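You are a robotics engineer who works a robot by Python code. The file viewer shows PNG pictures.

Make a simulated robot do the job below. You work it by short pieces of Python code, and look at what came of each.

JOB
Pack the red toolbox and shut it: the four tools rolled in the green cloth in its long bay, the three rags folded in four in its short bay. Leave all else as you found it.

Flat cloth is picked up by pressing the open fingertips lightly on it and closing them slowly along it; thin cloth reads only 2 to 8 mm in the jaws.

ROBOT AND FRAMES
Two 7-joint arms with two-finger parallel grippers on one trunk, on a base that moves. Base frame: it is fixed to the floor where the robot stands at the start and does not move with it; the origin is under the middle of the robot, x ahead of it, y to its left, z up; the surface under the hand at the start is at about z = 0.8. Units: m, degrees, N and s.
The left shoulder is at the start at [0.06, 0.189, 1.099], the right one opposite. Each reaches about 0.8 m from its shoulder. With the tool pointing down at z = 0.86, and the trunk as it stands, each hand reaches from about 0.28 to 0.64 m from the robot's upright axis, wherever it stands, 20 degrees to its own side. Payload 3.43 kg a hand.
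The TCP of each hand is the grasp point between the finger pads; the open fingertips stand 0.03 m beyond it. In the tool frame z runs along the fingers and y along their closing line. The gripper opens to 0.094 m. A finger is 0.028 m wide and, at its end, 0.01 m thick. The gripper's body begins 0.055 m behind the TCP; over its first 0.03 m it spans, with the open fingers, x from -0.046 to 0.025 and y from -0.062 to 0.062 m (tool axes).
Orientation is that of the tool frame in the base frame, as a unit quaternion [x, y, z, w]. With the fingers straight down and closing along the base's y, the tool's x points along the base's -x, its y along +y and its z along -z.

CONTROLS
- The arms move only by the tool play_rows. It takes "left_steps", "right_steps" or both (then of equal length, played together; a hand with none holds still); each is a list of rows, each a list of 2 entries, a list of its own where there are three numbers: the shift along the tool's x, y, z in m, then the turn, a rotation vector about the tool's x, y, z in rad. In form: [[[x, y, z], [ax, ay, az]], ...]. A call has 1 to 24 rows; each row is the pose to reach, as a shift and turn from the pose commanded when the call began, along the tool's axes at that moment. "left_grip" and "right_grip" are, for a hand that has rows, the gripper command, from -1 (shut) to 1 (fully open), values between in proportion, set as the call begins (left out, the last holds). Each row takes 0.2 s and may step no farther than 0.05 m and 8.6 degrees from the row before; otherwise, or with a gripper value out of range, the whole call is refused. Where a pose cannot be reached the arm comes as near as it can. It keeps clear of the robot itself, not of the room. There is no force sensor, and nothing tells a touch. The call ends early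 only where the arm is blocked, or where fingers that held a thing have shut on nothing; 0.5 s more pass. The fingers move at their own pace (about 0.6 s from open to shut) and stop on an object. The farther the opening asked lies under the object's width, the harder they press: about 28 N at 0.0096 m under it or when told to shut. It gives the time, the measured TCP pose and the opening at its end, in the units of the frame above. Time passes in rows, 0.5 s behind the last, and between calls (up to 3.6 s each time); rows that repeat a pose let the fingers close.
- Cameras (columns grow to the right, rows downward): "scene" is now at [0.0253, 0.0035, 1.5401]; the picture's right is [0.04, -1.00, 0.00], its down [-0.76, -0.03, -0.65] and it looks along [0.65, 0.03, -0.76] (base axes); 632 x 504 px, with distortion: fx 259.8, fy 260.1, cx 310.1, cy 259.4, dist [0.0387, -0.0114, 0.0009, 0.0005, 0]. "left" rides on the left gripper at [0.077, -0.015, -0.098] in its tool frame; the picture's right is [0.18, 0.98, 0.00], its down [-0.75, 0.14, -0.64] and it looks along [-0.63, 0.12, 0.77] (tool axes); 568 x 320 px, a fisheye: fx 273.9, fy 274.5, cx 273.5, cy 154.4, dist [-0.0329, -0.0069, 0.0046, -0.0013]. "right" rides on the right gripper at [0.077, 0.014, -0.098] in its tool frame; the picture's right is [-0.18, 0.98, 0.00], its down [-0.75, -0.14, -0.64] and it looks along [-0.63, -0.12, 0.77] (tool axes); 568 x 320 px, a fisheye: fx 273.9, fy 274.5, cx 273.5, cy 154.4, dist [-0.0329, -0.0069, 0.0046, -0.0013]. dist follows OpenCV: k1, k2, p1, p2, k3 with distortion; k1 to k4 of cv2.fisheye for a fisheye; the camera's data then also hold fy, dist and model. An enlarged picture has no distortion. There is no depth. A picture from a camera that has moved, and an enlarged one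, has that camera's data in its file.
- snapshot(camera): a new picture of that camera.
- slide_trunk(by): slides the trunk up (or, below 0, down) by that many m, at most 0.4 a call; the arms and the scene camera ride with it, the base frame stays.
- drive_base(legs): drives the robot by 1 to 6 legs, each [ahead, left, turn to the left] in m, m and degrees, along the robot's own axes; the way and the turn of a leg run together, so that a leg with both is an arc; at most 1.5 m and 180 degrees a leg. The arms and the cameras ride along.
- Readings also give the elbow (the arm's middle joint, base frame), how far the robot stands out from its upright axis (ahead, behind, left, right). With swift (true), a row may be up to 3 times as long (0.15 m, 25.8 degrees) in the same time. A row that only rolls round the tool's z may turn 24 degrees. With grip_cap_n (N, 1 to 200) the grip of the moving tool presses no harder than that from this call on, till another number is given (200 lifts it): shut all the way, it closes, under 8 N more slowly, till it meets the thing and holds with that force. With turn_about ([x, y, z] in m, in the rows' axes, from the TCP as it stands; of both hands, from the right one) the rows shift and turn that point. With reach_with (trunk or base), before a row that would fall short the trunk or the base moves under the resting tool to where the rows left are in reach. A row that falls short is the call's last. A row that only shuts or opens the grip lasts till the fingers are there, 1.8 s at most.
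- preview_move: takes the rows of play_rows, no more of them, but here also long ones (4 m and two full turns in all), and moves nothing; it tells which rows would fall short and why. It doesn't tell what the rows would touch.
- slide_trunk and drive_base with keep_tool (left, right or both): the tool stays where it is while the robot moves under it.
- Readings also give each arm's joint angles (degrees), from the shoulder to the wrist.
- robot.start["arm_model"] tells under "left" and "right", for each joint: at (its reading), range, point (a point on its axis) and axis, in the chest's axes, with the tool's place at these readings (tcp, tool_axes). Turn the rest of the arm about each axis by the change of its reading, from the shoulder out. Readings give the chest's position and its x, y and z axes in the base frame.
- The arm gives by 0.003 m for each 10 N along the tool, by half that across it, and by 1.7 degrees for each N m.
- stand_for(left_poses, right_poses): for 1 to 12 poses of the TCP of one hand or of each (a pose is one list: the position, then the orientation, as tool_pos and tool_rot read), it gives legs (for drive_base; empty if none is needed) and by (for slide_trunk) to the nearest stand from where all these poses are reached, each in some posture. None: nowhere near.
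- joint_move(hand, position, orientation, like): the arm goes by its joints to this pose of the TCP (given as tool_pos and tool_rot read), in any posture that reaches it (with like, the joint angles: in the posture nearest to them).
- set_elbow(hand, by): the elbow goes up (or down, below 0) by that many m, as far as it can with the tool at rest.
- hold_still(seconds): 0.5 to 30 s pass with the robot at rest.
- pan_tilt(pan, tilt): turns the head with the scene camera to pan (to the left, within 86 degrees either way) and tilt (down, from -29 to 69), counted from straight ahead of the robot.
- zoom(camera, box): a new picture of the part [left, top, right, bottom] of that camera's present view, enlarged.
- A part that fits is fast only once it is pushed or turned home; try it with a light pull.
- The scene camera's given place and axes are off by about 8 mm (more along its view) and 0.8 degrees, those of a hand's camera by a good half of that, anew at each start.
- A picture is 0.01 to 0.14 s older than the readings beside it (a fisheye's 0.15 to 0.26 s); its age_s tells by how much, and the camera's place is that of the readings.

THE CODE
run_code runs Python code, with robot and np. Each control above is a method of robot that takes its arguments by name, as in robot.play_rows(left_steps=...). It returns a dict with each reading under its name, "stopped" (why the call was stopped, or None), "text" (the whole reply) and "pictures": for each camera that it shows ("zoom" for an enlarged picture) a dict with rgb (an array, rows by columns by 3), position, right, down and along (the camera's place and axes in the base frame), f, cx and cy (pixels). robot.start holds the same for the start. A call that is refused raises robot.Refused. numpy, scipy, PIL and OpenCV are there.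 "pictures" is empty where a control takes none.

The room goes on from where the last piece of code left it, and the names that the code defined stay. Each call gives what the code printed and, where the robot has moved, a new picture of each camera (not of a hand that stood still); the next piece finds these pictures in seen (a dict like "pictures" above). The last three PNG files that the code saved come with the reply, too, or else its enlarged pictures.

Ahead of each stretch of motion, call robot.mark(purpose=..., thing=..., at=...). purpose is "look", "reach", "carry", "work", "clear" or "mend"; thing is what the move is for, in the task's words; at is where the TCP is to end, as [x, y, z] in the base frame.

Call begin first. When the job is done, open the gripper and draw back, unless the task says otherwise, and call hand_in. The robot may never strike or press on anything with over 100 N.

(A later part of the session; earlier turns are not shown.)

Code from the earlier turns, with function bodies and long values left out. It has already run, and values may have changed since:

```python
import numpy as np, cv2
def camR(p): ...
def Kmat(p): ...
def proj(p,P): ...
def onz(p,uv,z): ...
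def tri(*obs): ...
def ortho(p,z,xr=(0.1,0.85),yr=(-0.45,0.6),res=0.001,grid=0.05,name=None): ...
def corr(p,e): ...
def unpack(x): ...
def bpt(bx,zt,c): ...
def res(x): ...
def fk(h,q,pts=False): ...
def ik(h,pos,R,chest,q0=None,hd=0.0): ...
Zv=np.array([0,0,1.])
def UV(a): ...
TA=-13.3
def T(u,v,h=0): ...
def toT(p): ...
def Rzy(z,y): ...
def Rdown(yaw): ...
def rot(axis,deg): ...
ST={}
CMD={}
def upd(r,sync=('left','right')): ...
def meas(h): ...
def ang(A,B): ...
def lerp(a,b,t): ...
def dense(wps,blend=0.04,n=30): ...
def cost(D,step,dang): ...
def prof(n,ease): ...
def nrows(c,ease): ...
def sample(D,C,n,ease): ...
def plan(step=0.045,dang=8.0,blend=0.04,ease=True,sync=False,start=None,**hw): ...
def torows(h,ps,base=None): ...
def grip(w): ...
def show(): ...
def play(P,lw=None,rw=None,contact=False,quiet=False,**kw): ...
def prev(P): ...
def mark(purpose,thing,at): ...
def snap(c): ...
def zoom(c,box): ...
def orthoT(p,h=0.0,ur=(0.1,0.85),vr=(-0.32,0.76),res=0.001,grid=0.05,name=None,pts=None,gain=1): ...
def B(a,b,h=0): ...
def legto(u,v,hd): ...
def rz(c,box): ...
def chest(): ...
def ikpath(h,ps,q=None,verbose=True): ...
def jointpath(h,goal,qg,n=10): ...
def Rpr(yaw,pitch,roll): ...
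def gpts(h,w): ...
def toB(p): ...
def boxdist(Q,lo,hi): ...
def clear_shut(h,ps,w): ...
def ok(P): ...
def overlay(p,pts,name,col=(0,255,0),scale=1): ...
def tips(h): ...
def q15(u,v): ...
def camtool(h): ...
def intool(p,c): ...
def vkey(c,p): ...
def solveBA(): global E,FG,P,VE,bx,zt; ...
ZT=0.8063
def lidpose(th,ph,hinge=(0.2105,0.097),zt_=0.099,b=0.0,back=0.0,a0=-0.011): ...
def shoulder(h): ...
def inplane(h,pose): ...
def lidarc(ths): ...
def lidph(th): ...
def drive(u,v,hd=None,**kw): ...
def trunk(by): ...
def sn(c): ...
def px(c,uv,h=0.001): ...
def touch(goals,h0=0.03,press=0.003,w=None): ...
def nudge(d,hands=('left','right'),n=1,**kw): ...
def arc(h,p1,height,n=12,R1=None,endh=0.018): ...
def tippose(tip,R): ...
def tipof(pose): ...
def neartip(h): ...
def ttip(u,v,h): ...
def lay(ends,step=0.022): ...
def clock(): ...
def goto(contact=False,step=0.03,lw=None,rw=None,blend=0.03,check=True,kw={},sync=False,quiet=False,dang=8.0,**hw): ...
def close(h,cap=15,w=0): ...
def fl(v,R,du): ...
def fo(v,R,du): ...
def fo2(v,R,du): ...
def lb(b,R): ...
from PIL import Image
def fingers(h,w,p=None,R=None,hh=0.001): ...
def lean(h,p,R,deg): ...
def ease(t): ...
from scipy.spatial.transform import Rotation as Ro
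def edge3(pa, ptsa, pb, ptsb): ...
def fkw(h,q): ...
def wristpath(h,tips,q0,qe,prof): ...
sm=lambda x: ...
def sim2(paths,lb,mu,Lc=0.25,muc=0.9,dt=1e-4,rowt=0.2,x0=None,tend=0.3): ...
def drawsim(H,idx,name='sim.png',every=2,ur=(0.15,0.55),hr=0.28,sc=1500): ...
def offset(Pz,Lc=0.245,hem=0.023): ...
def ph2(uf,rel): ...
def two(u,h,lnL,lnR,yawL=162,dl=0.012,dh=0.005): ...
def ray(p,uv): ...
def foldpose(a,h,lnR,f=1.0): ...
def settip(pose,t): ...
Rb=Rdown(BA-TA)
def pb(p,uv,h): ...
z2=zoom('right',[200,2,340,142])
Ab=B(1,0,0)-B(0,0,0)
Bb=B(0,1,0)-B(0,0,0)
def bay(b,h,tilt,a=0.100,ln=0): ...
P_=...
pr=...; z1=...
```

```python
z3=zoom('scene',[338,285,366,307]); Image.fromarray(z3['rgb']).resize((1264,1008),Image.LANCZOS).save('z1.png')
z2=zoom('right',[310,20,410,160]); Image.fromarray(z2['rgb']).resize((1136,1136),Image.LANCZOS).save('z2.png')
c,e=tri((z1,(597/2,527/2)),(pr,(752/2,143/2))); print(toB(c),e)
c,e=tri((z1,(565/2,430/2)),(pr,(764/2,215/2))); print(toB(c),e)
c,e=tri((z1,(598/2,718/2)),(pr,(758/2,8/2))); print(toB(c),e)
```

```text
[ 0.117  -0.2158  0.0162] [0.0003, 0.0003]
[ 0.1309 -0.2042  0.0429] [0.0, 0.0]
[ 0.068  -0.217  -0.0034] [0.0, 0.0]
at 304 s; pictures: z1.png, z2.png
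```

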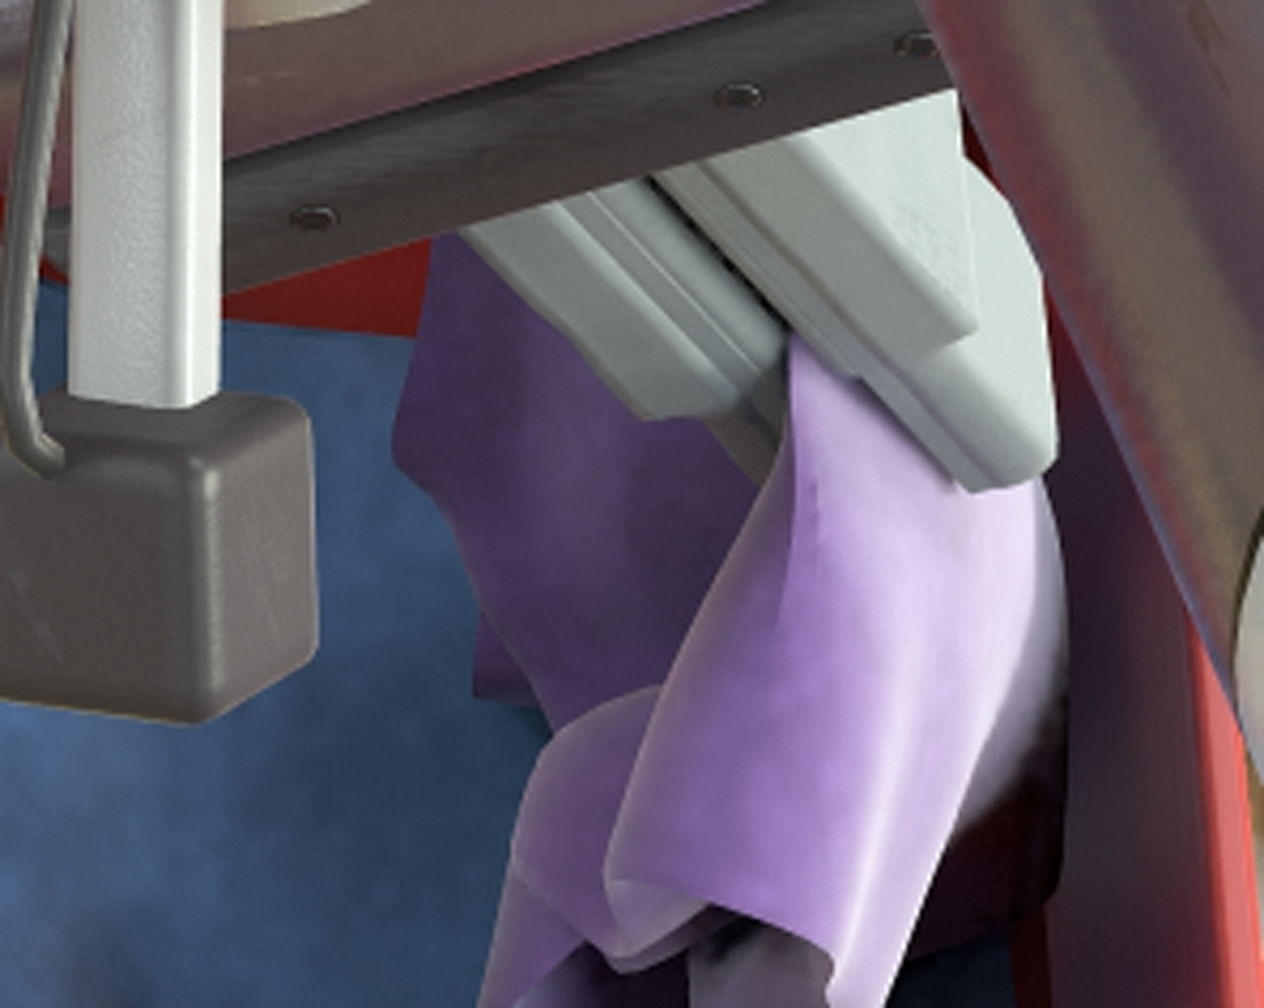

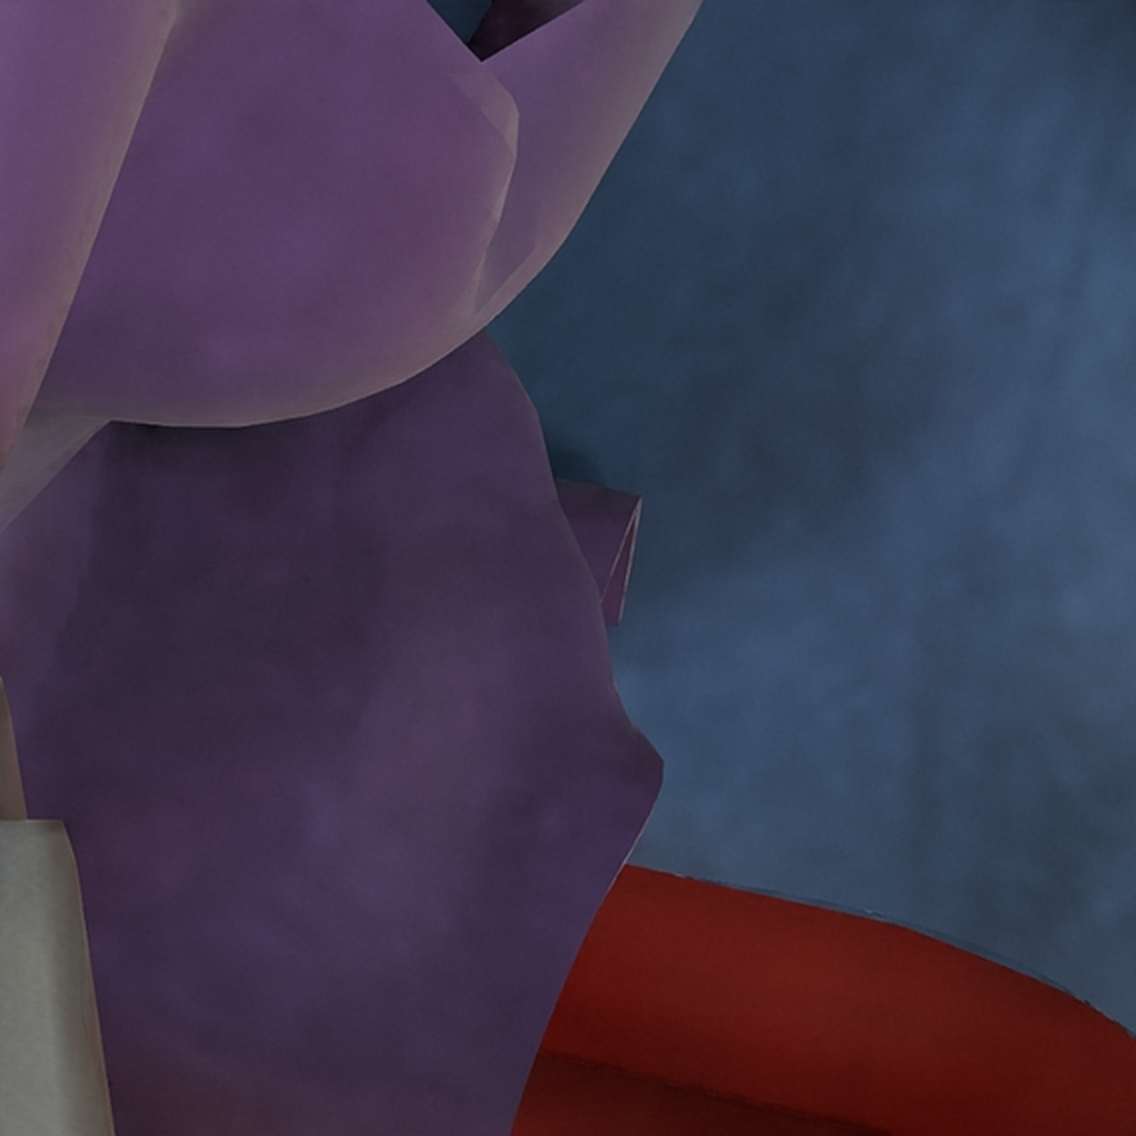

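```python
ch,hd=chest(); Rc=rot(Zv,hd)
pR1=T(0.52,0.03,0.31); RR1=Rdown(112)
PR=plan(step=0.03,blend=0.04,dang=7.5,right=[bay(-0.235,0.16,25,ln=7),bay(-0.19,0.225,8,a=0.08,ln=4),(T(0.56,0.03,0.29),Rdown(40)),(pR1,RR1)])['right']
print(len(PR))
tl1=T(0.425,0.175,0.235); RL1=Rpr(TA-55,22,0)
qeL,e,ea=ik('left',*tippose(tl1,RL1),ch,[-10,0,50,120,30,-65,0],hd); print(qeL.round(),e,ea)
n=len(PR); S=[0.6*(i/n)+0.4*(0.5-0.5*np.cos(np.pi*i/n)) for i in range(1,n+1)]
tl0=tipof(CMD['left'])
W=wristpath('left',[tl0+(tl1-tl0)*s for s in S],ST['left_joint angles'],qeL,[(sm((s-0.35)/0.65),s,s) for s in S])
P_={'left':[w[0] for w in W],'right':PR}
for w in W[1::3]: print(w[1].round().astype(int))
for h in P_:
    Rs_=[CMD[h][1]]+[x[1] for x in P_[h]]
    print(h,np.round([np.degrees(Ro.from_matrix(a.T@b).magnitude()) for a,b in zip(Rs_,Rs_[1:])],1))
print(ok(P_))
```

```text
21
[ 38.   7.  53. 139. -85. -68. -20.] 0.0006776103675299836 5.242129604096641e-05
[ 15   9  22 124   0  21  58]
[ 10   2  24 134   0   8  47]
[  4  -5  27 143  -1  -7  34]
[  5 -10  30 151 -24 -23  19]
[ 15 -10  35 154 -46 -40   5]
[ 27  -5  42 151 -66 -54  -8]
[ 36   4  50 142 -81 -65 -18]
left [ 4.   4.7  5.2  5.8  6.3  6.8  7.2  8.1 13.5 12.5 11.4 10.2  9.   8.   7.   6.3  5.8  5.4  5.2  5.   4.8]
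right [2.9 5.  5.6 6.1 6.9 7.1 7.1 7.1 7.1 7.1 7.1 7.1 7.1 7.1 7.1 7.1 7.1 7.1 7.1 5.7 3.2]
left hand would fall short: row 12, 13, 14, 15, 16, 17, 18, 19, 20, 21 (row 12: the arm would meet the robot's body; short by 0.013 m and 12.0 degrees; the last pose is in reach with the trunk moved by 0.15 m; with reach_with the robot looks for a place from which the rows are in reach)
False
at 304 s; pictures: scene
```

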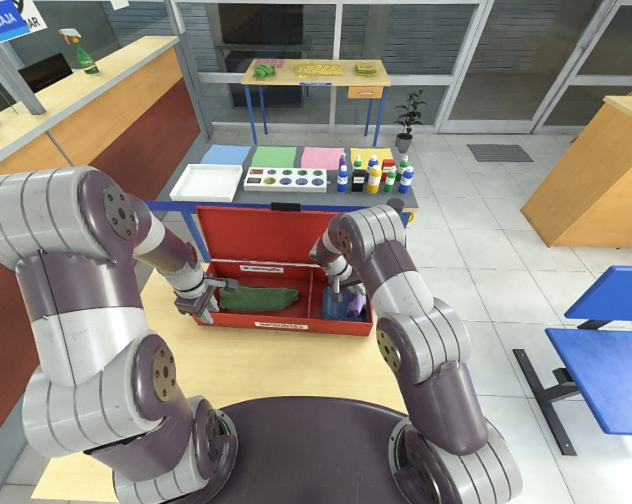

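```python
for tip in [(0.51,0.075,0.235),(0.53,0.10,0.235),(0.585,0.01,0.195)]:
  for az in (-35,-50,-65):
    for pit in (20,35):
      q,e,ea=ik('left',*tippose(T(*tip),Rpr(TA+az,pit,0)),ch,[-25,10,50,115,20,-65,0],hd); print(tip,az,pit,q.round().astype(int),round(e,1),round(ea,1))
for p_ in [(0.62,-0.03,0.31),(0.60,-0.03,0.31),(0.60,-0.03,0.29)]:
  for ln in (0,6):
    q,e,ea=ik('right',T(*p_),lean('right',T(*p_),Rdown(125),ln),ch,[-10,20,0,100,0,45,-100],hd); print(p_,ln,q.round().astype(int),round(e,1),round(ea,1))
```

```text
(0.51, 0.075, 0.235) -35 20 [-33   2  59 129  -2 -81   0] 0.0 0.0
(0.51, 0.075, 0.235) -35 35 [-33  -3  44 135  -2 -52   0] 0.0 0.0
(0.51, 0.075, 0.235) -50 20 [-13   5  56 127 -36 -77  -5] 0.0 0.0
(0.51, 0.075, 0.235) -50 35 [-18   2  40 135 -34 -52   3] 0.0 0.0
(0.51, 0.075, 0.235) -65 20 [ -2  12  48 122 -63 -71  -2] 0.0 0.0
(0.51, 0.075, 0.235) -65 35 [ -8   8  34 130 -62 -51   8] 0.0 0.0
(0.53, 0.1, 0.235) -35 20 [-21   3  58 129 -14 -79  -2] 0.0 0.0
(0.53, 0.1, 0.235) -35 35 [-23  -2  43 135 -13 -51   1] 0.0 0.0
(0.53, 0.1, 0.235) -50 20 [ -4   8  53 126 -45 -74  -5] 0.0 0.0
(0.53, 0.1, 0.235) -50 35 [ -9   4  38 133 -43 -51   5] 0.0 0.0
(0.53, 0.1, 0.235) -65 20 [  5  15  45 120 -70 -70   0] 0.0 0.0
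(0.53, 0.1, 0.235) -65 35 [ -1  11  33 127 -70 -51  11] 0.0 0.0
(0.585, 0.01, 0.195) -35 20 [-36  19  54 108   1 -71   0] 0.0 0.0
(0.585, 0.01, 0.195) -35 35 [-36  14  44 112   1 -45   0] 0.0 0.0
(0.585, 0.01, 0.195) -50 20 [-23  21  51 107 -27 -70   0] 0.0 0.0
(0.585, 0.01, 0.195) -50 35 [-26  18  40 112 -28 -46   6] 0.0 0.0
(0.585, 0.01, 0.195) -65 20 [-14  27  44 103 -53 -67   4] 0.0 0.0
(0.585, 0.01, 0.195) -65 35 [-18  24  34 109 -56 -47  13] 0.0 0.0
(0.62, -0.03, 0.31) 0 [  -9   30   -4  101    0   53 -116] 0.0 0.0
(0.62, -0.03, 0.31) 6 [  -9   23    3  103    0   45 -116] 0.0 0.0
(0.6, -0.03, 0.31) 0 [ -10   24    3  102    0   52 -115] 0.0 0.0
(0.6, -0.03, 0.31) 6 [ -10   20    4  107    0   43 -115] 0.0 0.0
(0.6, -0.03, 0.29) 0 [ -10   25    4  103    0   48 -115] 0.0 0.0
(0.6, -0.03, 0.29) 6 [ -10   21    5  108    0   40 -115] 0.0 0.0
at 304 s; pictures: none, as the robot has not moved
```

```python
pR1=T(0.60,-0.03,0.31); RR1=lean('right',pR1,Rdown(125),4)
PR=plan(step=0.03,blend=0.04,dang=7.8,right=[bay(-0.24,0.16,25,ln=7),bay(-0.215,0.225,8,a=0.09,ln=5),(T(0.61,-0.025,0.295),lean('right',pR1,Rdown(40),5)),(pR1,RR1)])['right']
tl1=T(0.505,0.085,0.235); RL1=Rpr(TA-40,22,0)
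qeL,e,ea=ik('left',*tippose(tl1,RL1),ch,[-25,0,50,120,-10,-65,0],hd); print(qeL.round(),e,ea)
n=len(PR); S=[0.6*(i/n)+0.4*(0.5-0.5*np.cos(np.pi*i/n)) for i in range(1,n+1)]
def polar(h,a,b,s,bulge=0.0):
    c=shoulder(h); da,db=a-c,b-c; ra,rb=np.hypot(*da[:2]),np.hypot(*db[:2]); aa,ab=np.arctan2(da[1],da[0]),np.arctan2(db[1],db[0])
    r=ra+(rb-ra)*s+bulge*np.sin(np.pi*s); an=aa+(ab-aa)*s
    return np.array([c[0]+r*np.cos(an),c[1]+r*np.sin(an),a[2]+(b[2]-a[2])*s])
W=wristpath('left',[polar('left',tl0,tl1,s,0.01) for s in S],ST['left_joint angles'],qeL,[(sm((s-0.3)/0.7),s,s) for s in S])
P_={'left':[w[0] for w in W],'right':PR}
for w in W[1::3]: print(w[1].round().astype(int))
for h in P_:
    Rs_=[CMD[h][1]]+[x[1] for x in P_[h]]
    print(h,len(Rs_),np.max([np.degrees(Ro.from_matrix(a.T@b).magnitude()) for a,b in zip(Rs_,Rs_[1:])]))
if ok(P_):
    mark('mend','purple rag, tucked corner',pR1)
    play(P_,lw=0.02)
```

```text
[-23.  -2.  60. 130. -17. -76.  -3.] 5.196251221894013e-05 8.783792813082098e-06
[ 13  10  22 122   0  20  59]
[  7   4  27 127   0   7  51]
[ -1  -1  32 131  -1 -10  40]
[ -8  -5  39 134  -5 -28  29]
[-14  -6  46 135 -10 -45  17]
[-18  -5  53 133 -13 -61   7]
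[-22  -3  59 131 -16 -73   0]
left 22 8.432952467532859
right 22 7.728664112849149
err {'left': ([0.0005, -0.0, -0.0006], np.float64(0.39)), 'right': ([0.0009, 0.0006, -0.0003], np.float64(0.35))}
left T [0.4842 0.103  0.2456] w 0.02 q [-23.0, -0.6, 58.5, 131.0, -16.3, -76.4, -2.7]
right T [ 0.6007 -0.0292  0.3097] w 0.0064 q [-9.7, 21.9, 1.6, 106.2, -0.3, 46.4, -114.4]
t 308.7 base T [0.144 0.091] -13.1 chest z 1.1886 stopped None
at 309 s; pictures: scene, right, left
```

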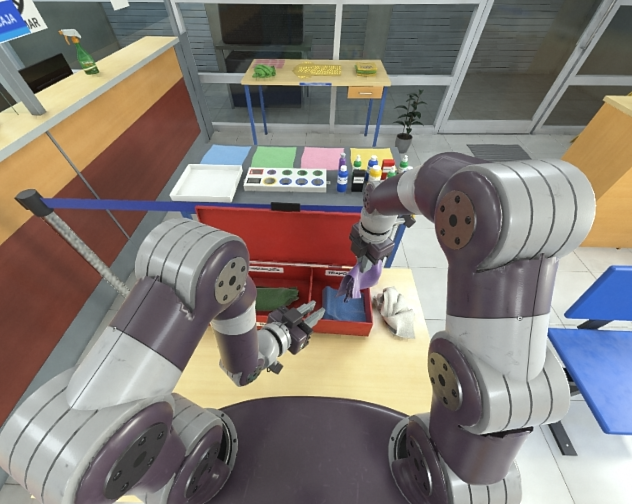

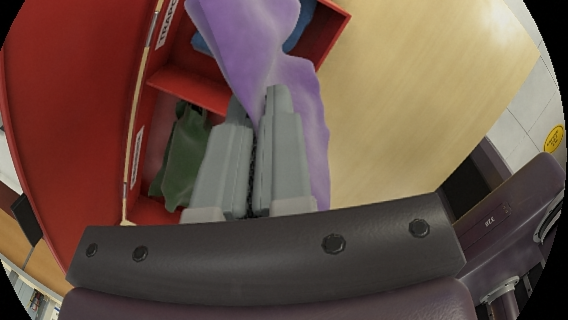

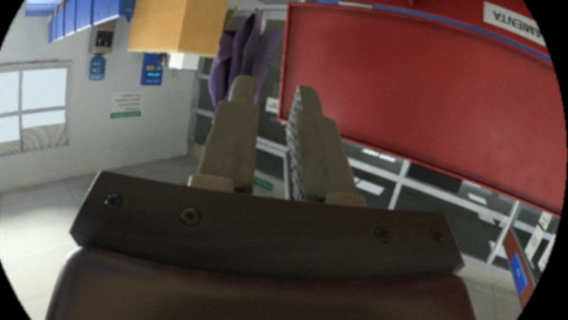

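```python
pl=snap('left'); Image.fromarray(pl['rgb']).resize((1136,640),Image.LANCZOS).save('l.png')
c=proj(snap('scene'),np.array([T(0.59,-0.02,0.23)]))[0]; print(c)
z1=zoom('scene',[int(c[0])-40,int(c[1])-32,int(c[0])+40,int(c[1])+32]); Image.fromarray(z1['rgb']).resize((1264,1008),Image.LANCZOS).save('z1.png')
```

```text
[357.0601 282.3404]
at 309 s; pictures: l.png, z1.png
```

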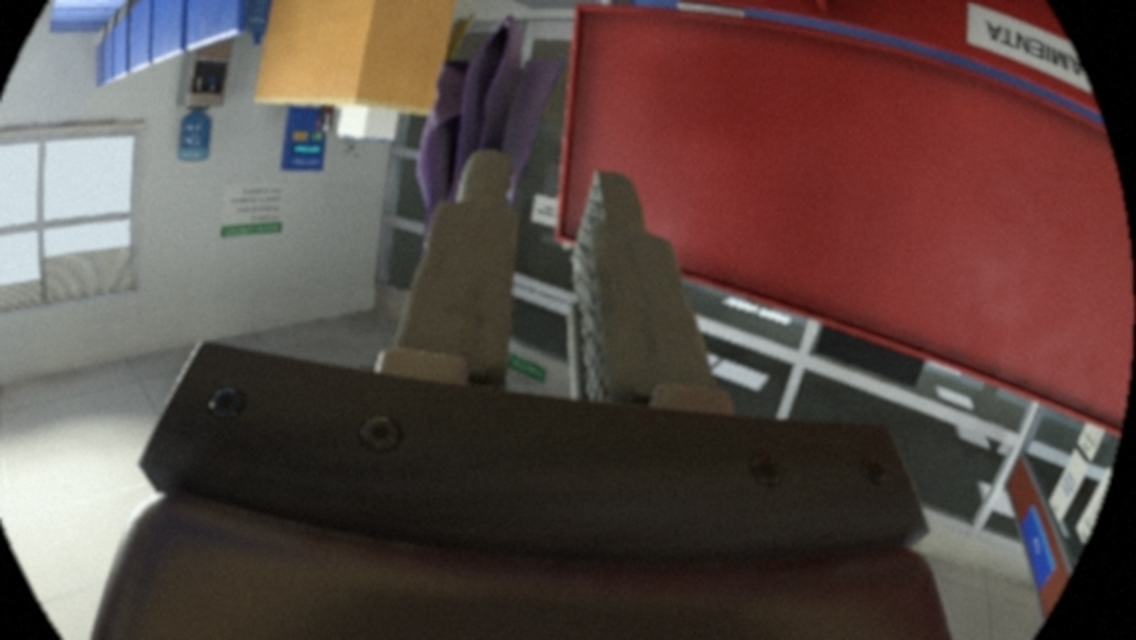

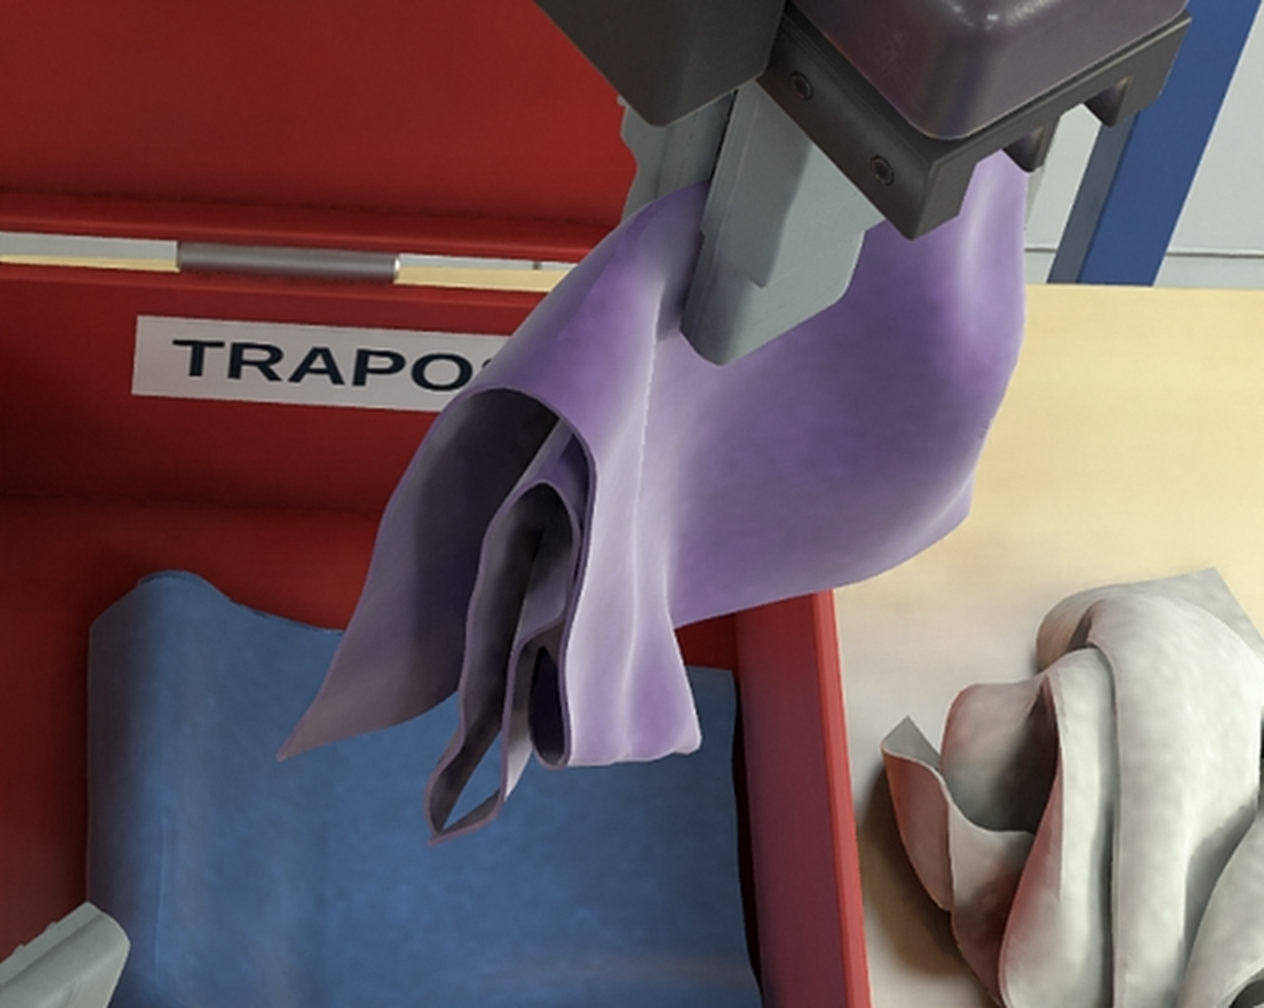

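```python
z2=zoom('left',[200,3,300,103]); Image.fromarray(z2['rgb']).resize((1136,1136),Image.LANCZOS).save('z2.png')
im=cv2.resize(np.ascontiguousarray(z2['rgb']),None,fx=2,fy=2,interpolation=cv2.INTER_CUBIC)
im=np.clip(im.astype(float)*1.7,0,255).astype(np.uint8)
cols=[(255,0,0),(0,255,0),(0,255,255),(255,255,0),(255,128,0)]
for uv,col in zip([(435,838),(552,767),(698,748),(278,758),(540,640)],cols):
    for hh in np.arange(0.16,0.26,0.01):
        q=proj(z2,np.array([onz(z1,(uv[0]/2,uv[1]/2),ZT+hh)]))[0]*2
        cv2.circle(im,(int(q[0]),int(q[1])),3,col,-1); cv2.putText(im,'%d'%round(hh*100),(int(q[0])+4,int(q[1])),0,0.4,col,1)
Image.fromarray(im).save('z2.png')
```

```text
at 309 s; pictures: z2.png
```

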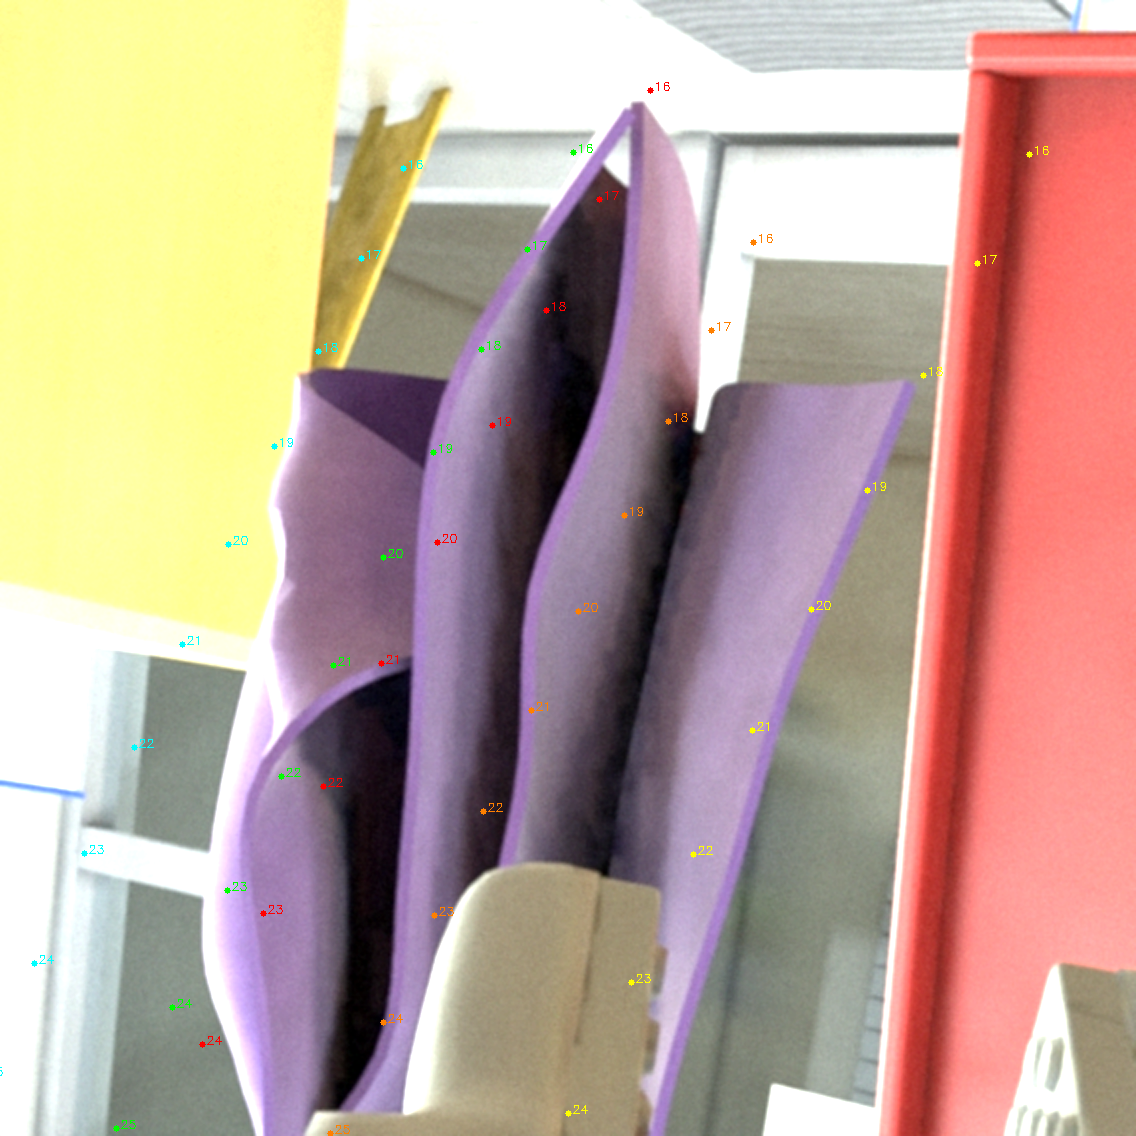

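```python
pts={'inner tip':((435,838),(636,104)),'ear top':((552,767),(292,728)),'ear low':((698,748),(299,374)),'outer far':((278,758),(914,382))}
for k,(a,b) in pts.items():
    c,e=tri((z1,(a[0]/2,a[1]/2)),(z2,(b[0]/2,b[1]/2))); print(k,toT(c).round(4),e)
edge3(z1,[(470/2,822/2),(500/2,800/2),(504/2,740/2),(510/2,670/2)],z2,np.array([(630,110),(530,240),(470,340),(432,450),(420,570),(415,700),(402,900)])/2)
print(toT(tipof(CMD['left'])))
```

```text
inner tip [0.5635 0.0088 0.1615] [0.0003, 0.0003]
ear top [ 0.5456 -0.0048  0.216 ] [0.0004, 0.0004]
ear low [ 0.5712 -0.0366  0.1827] [0.0004, 0.0004]
outer far [0.5676 0.0388 0.1807] [0.0002, 0.0002]
(235.0, 411.0) [0.5655 0.0029 0.1646] [0.0, 0.0] [297.8  77.4]
(250.0, 400.0) [ 0.5703 -0.0029  0.1646] [0.0, 0.0] [290.9  86.4]
(252.0, 370.0) [0.5516 0.0032 0.2151] [0.0, 0.0] [206.2 370.7]
(255.0, 335.0) [0.5554 0.0025 0.2292] [0.0015, 0.0015] [201. 450.]
[0.5056 0.0852 0.2343]
at 309 s; pictures: none, as the robot has not moved
```

```python
Rg=Rpr(TA-48,20,0)
P_=plan(step=0.018,blend=0.012,left=[tippose(T(0.522,0.015,0.183),Rg),tippose(T(0.551,-0.021,0.172),Rg),tippose(T(0.586,0.006,0.176),Rg)])
if ok(P_):
    mark('mend','purple rag, tucked corner',P_['left'][-1][0])
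    play(P_,lw=0.0)
    z1=zoom('scene',[317,250,397,314]); Image.fromarray(z1['rgb']).resize((1264,1008),Image.LANCZOS).save('z1.png')
    z2=zoom('left',[150,10,330,150]); Image.fromarray(z2['rgb']).save('z2.png')
```

```text
err {'left': ([-0.0003, -0.0005, 0.0002], np.float64(0.33))}
left T [0.5669 0.0264 0.1865] w 0.0 q [-25.5, 21.5, 57.0, 101.2, -23.0, -69.8, -0.2]
right T [ 0.6002 -0.0293  0.31  ] w 0.0064 q [-9.7, 21.7, 1.7, 106.4, -0.2, 46.3, -114.9]
t 311.9 base T [0.144 0.091] -13.1 chest z 1.1886 stopped None
at 313 s; pictures: scene, left, z1.png, z2.png
```

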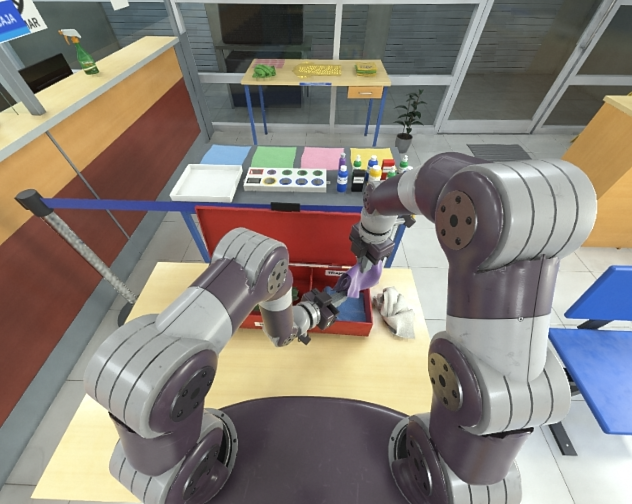

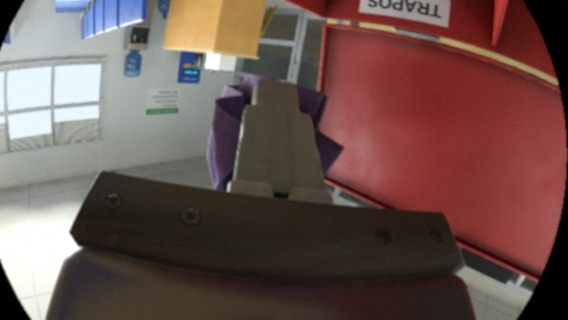

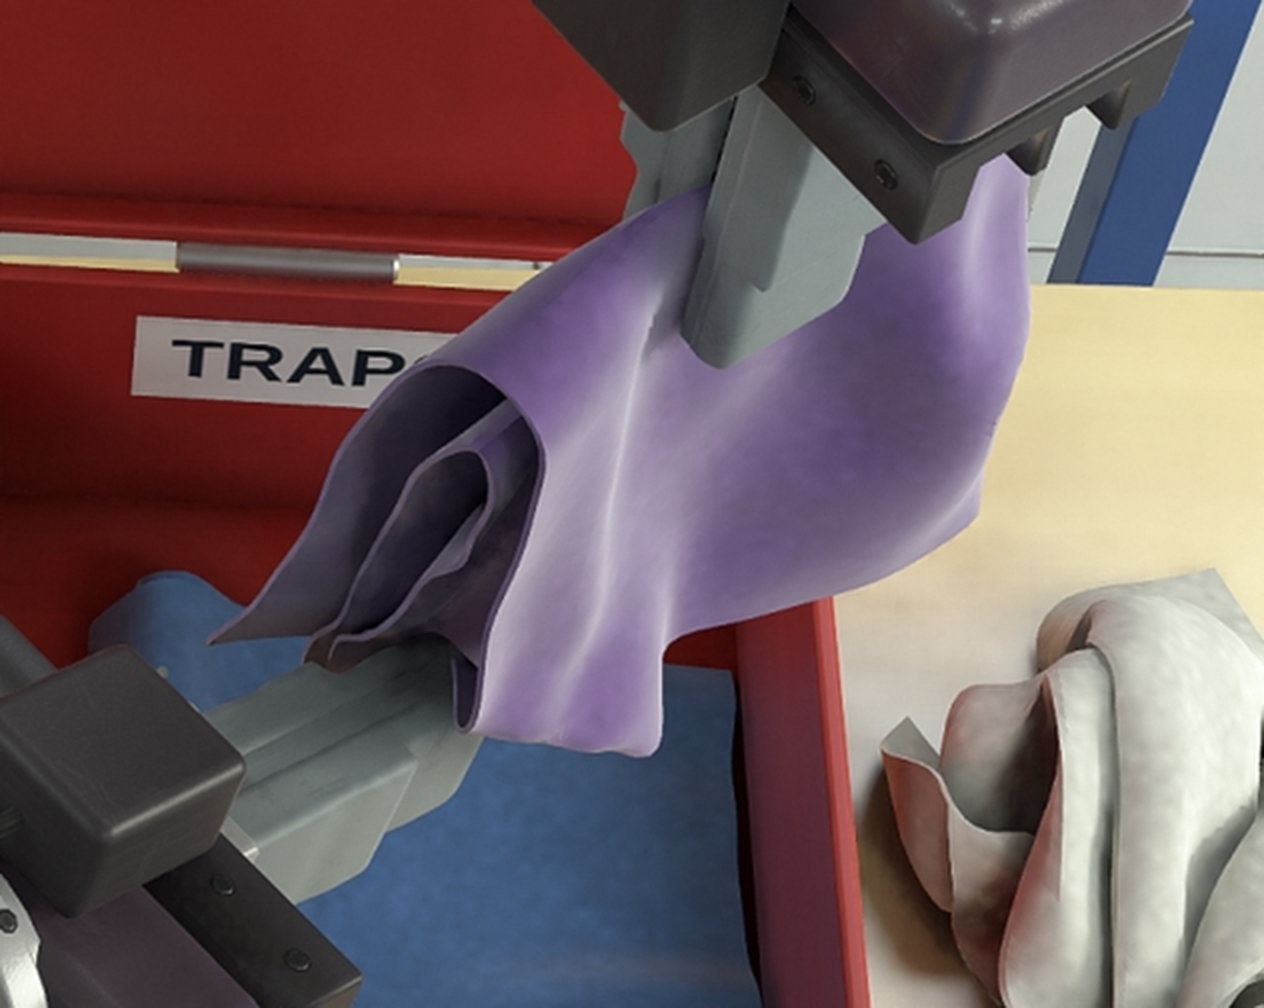

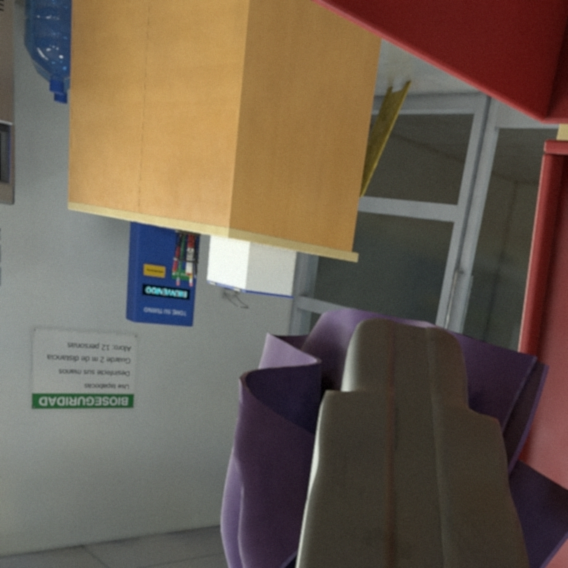

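```python
z3=zoom('scene',[338,280,366,302]); Image.fromarray(z3['rgb']).resize((1264,1008),Image.LANCZOS).save('z1.png')
z2=zoom('left',[200,65,270,135]); im=np.clip(cv2.resize(np.ascontiguousarray(z2['rgb']),None,fx=2,fy=2,interpolation=cv2.INTER_CUBIC)*1.7,0,255).astype(np.uint8); Image.fromarray(im).save('z2.png')
z4=zoom('right',[240,10,380,220]); Image.fromarray(z4['rgb']).save('z3.png')
```

```text
at 313 s; pictures: z1.png, z2.png, z3.png
```

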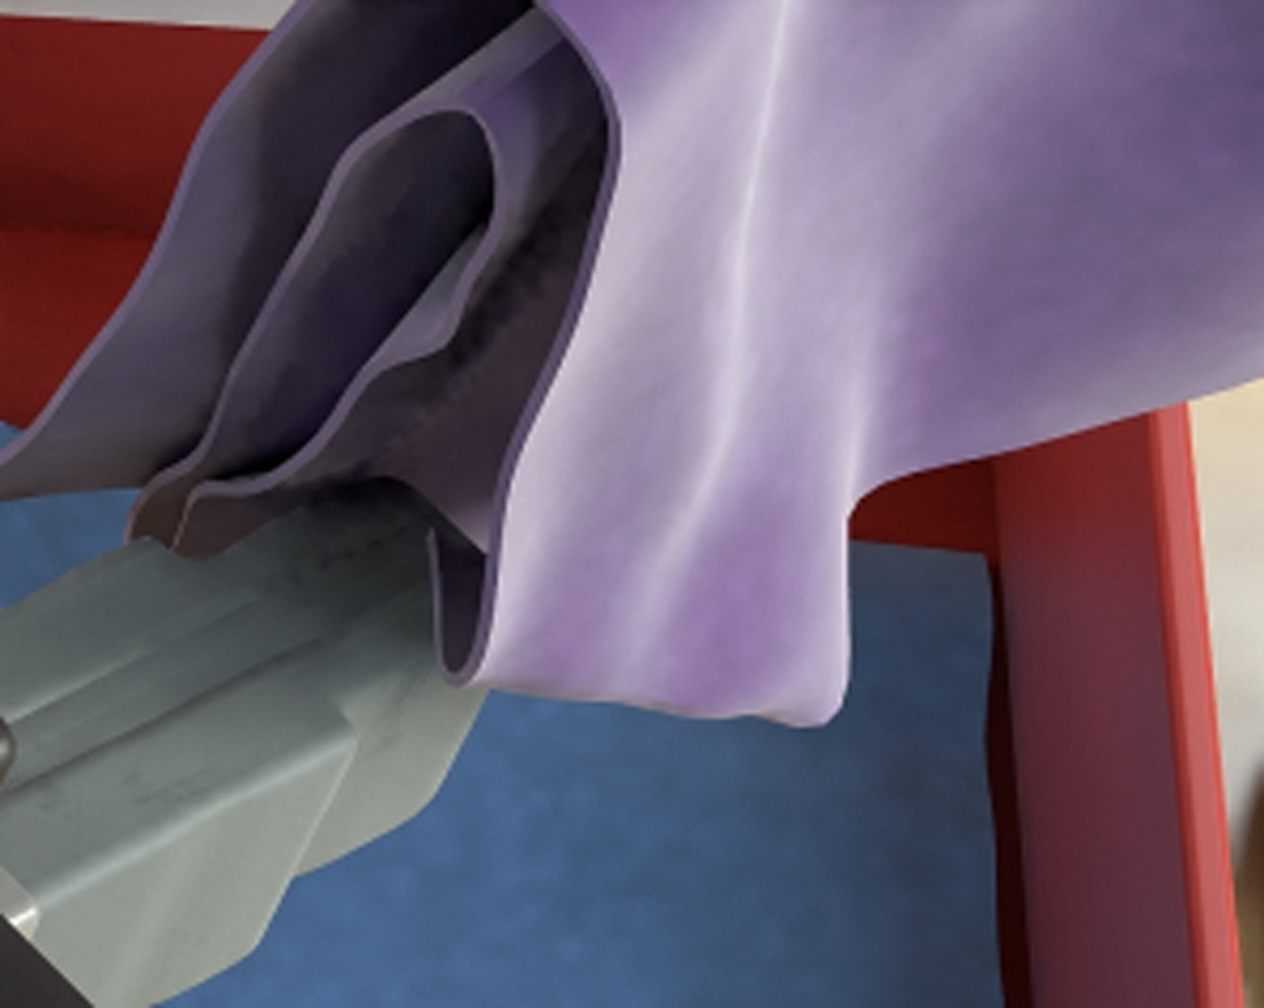

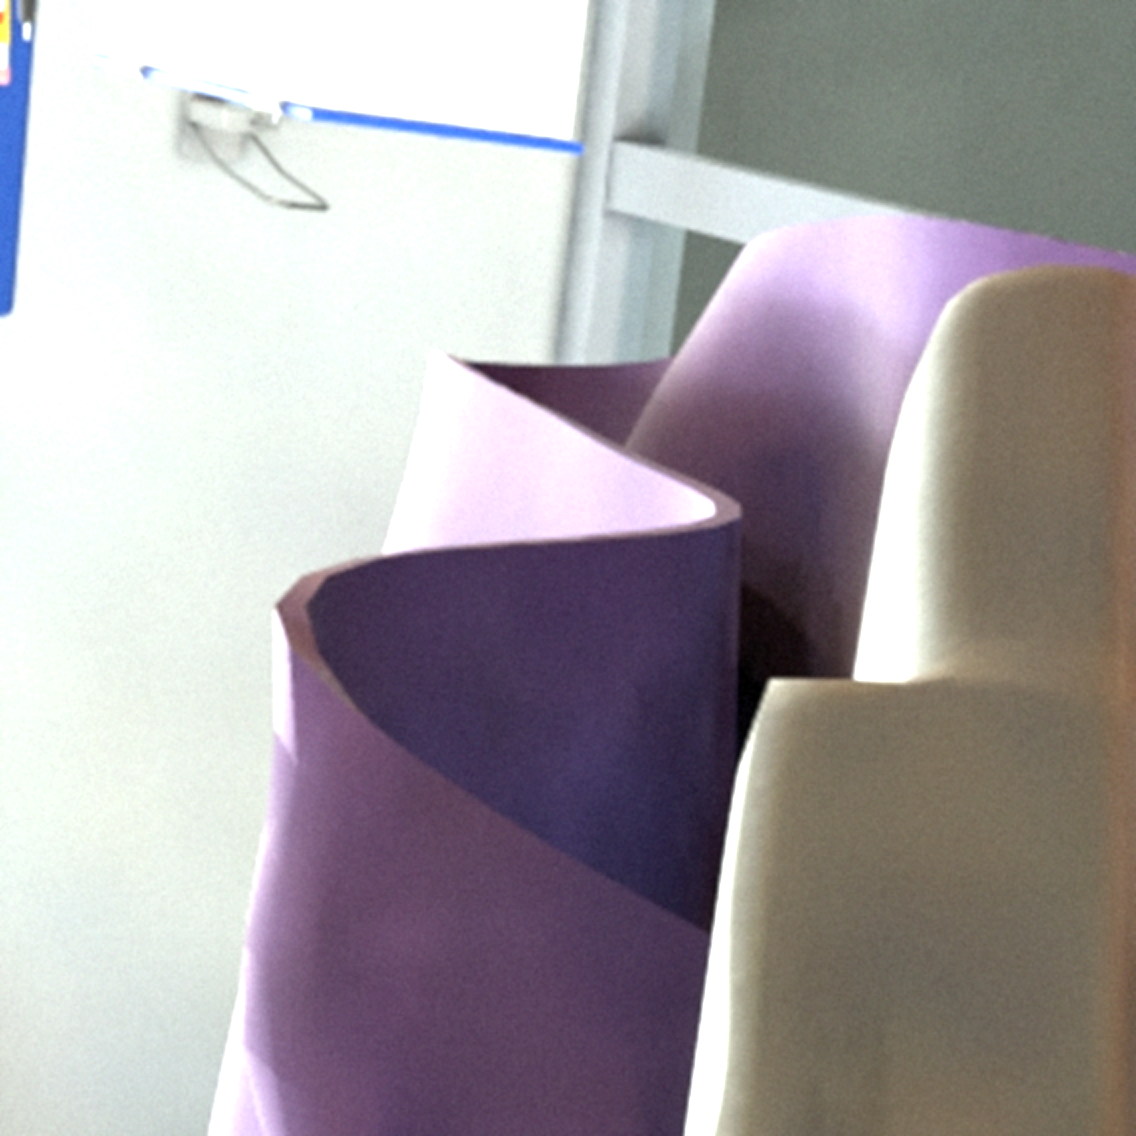

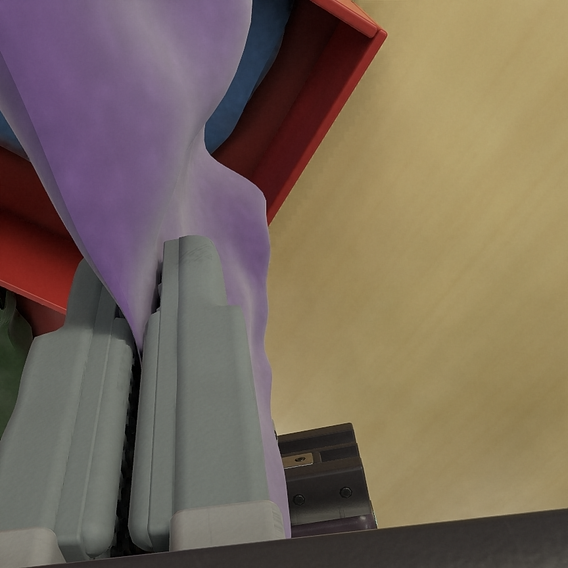

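```python
pm,Rm=meas('left'); tm=pm+Rm[:,2]*0.03
for k,(a,b) in {'ear top':((465,683),(290,590)),'ear low':((835,722),(440,352)),'bend':((433,530),(738,515))}.items():
    c,e=tri((z3,(a[0]/2,a[1]/2)),(z2,(b[0]/2,b[1]/2))); print(k,toT(c).round(4),e,'tool(from tips)',(Rm.T@(c-tm)).round(4))
print('y axis',(toT(pm+Rm[:,1])-toT(pm)).round(2),'x axis',(toT(pm+Rm[:,0])-toT(pm)).round(2))
print('right tips',(Rm.T@(tipof(CMD['right'])-tm)).round(4))
```

```text
ear top [ 0.5643 -0.0016  0.1809] [0.0101, 0.0101] tool(from tips) [-0.0014 -0.0207 -0.0101]
ear low [ 0.5779 -0.0306  0.1717] [0.0011, 0.0011] tool(from tips) [-0.0034 -0.03    0.0218]
bend [ 0.5828 -0.0009  0.1777] [0.0105, 0.0105] tool(from tips) [-0.0024 -0.0064  0.0021]
y axis [0.75 0.67 0.  ] x axis [-0.23  0.26 -0.94]
right tips [-0.11   -0.0099 -0.001 ]
at 313 s; pictures: none, as the robot has not moved
```

```python
def epi(pa,ptsa,pb_,hs,name='z2.png',sc=2,gain=1.5):
    im=np.clip(cv2.resize(np.ascontiguousarray(pb_['rgb']),None,fx=sc,fy=sc,interpolation=cv2.INTER_CUBIC)*gain,0,255).astype(np.uint8)
    cols=[(255,0,0),(0,200,0),(0,200,255),(255,200,0),(255,0,255),(0,0,255)]
    for uv,col in zip(ptsa,cols):
        for hh in hs:
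            q=proj(pb_,np.array([onz(pa,uv,ZT+hh)]))[0]*sc
            if abs(q).max()<5000: cv2.circle(im,(int(q[0]),int(q[1])),3,col,-1); cv2.putText(im,'%g'%round(hh*100,1),(int(q[0])+4,int(q[1])),0,0.45,col,1)
    Image.fromarray(im).save(name)
z2=zoom('left',[190,60,330,200])
epi(z3,np.array([(465,683),(835,722),(433,530),(850,515),(510,470),(615,120)])/2,z2,np.arange(0.16,0.28,0.01))
```

```text
at 313 s; pictures: z2.png
```

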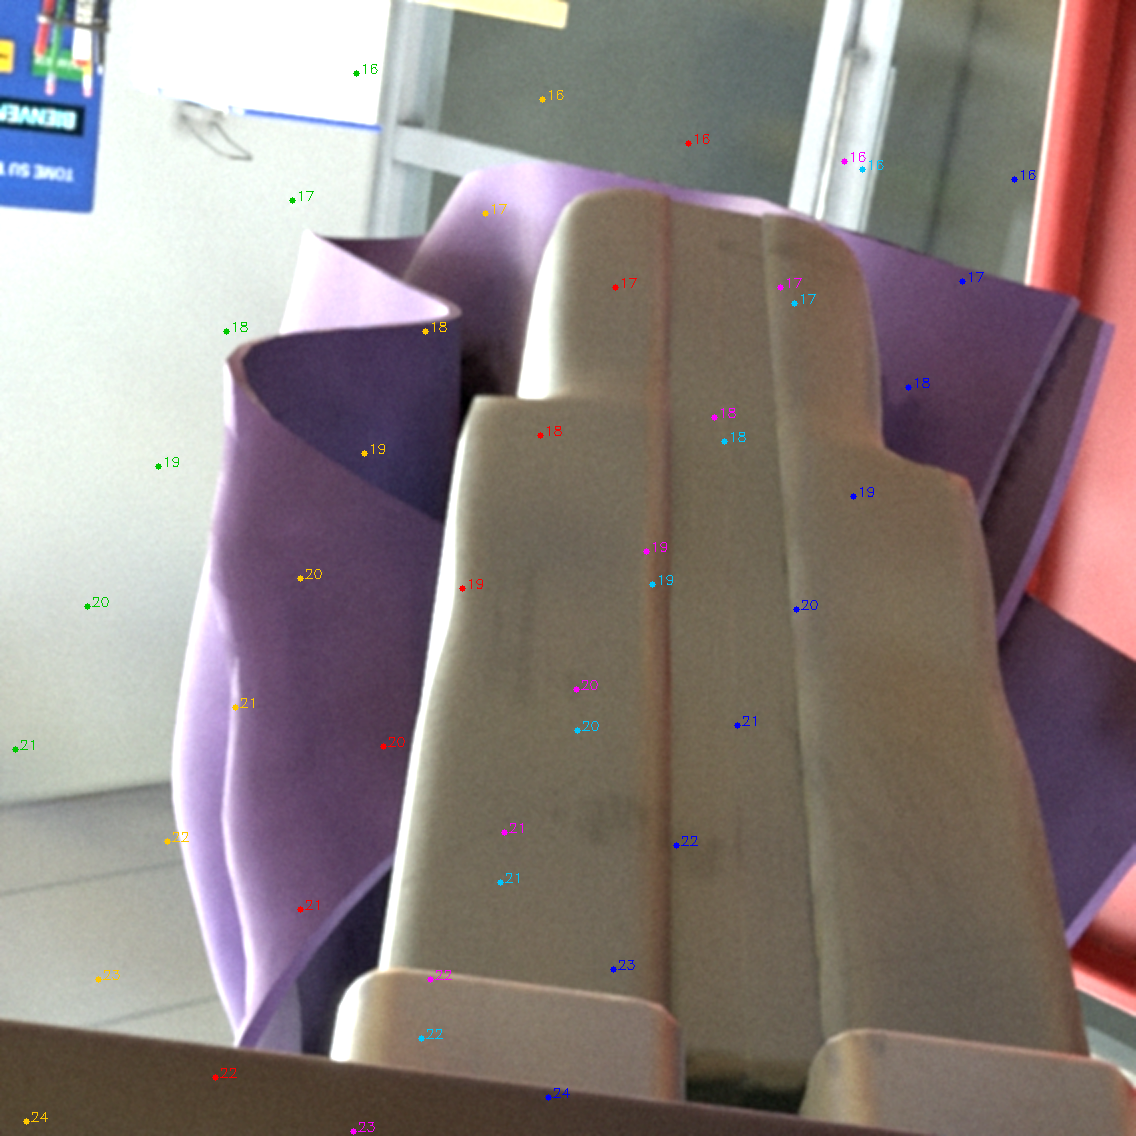

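```python
p0,R0=CMD['left']
play({'left':[(p0-R0[:,1]*0.004,R0),(p0-R0[:,1]*0.011,R0)]},lw=0.054,quiet=True)
z3=zoom('scene',[328,272,378,312]); Image.fromarray(z3['rgb']).resize((1264,1008),Image.LANCZOS).save('z1.png')
z2=zoom('left',[190,50,350,210]); epi(z3,[],z2,[])
```

```text
at 314 s; pictures: scene, left, z1.png, z2.png
```

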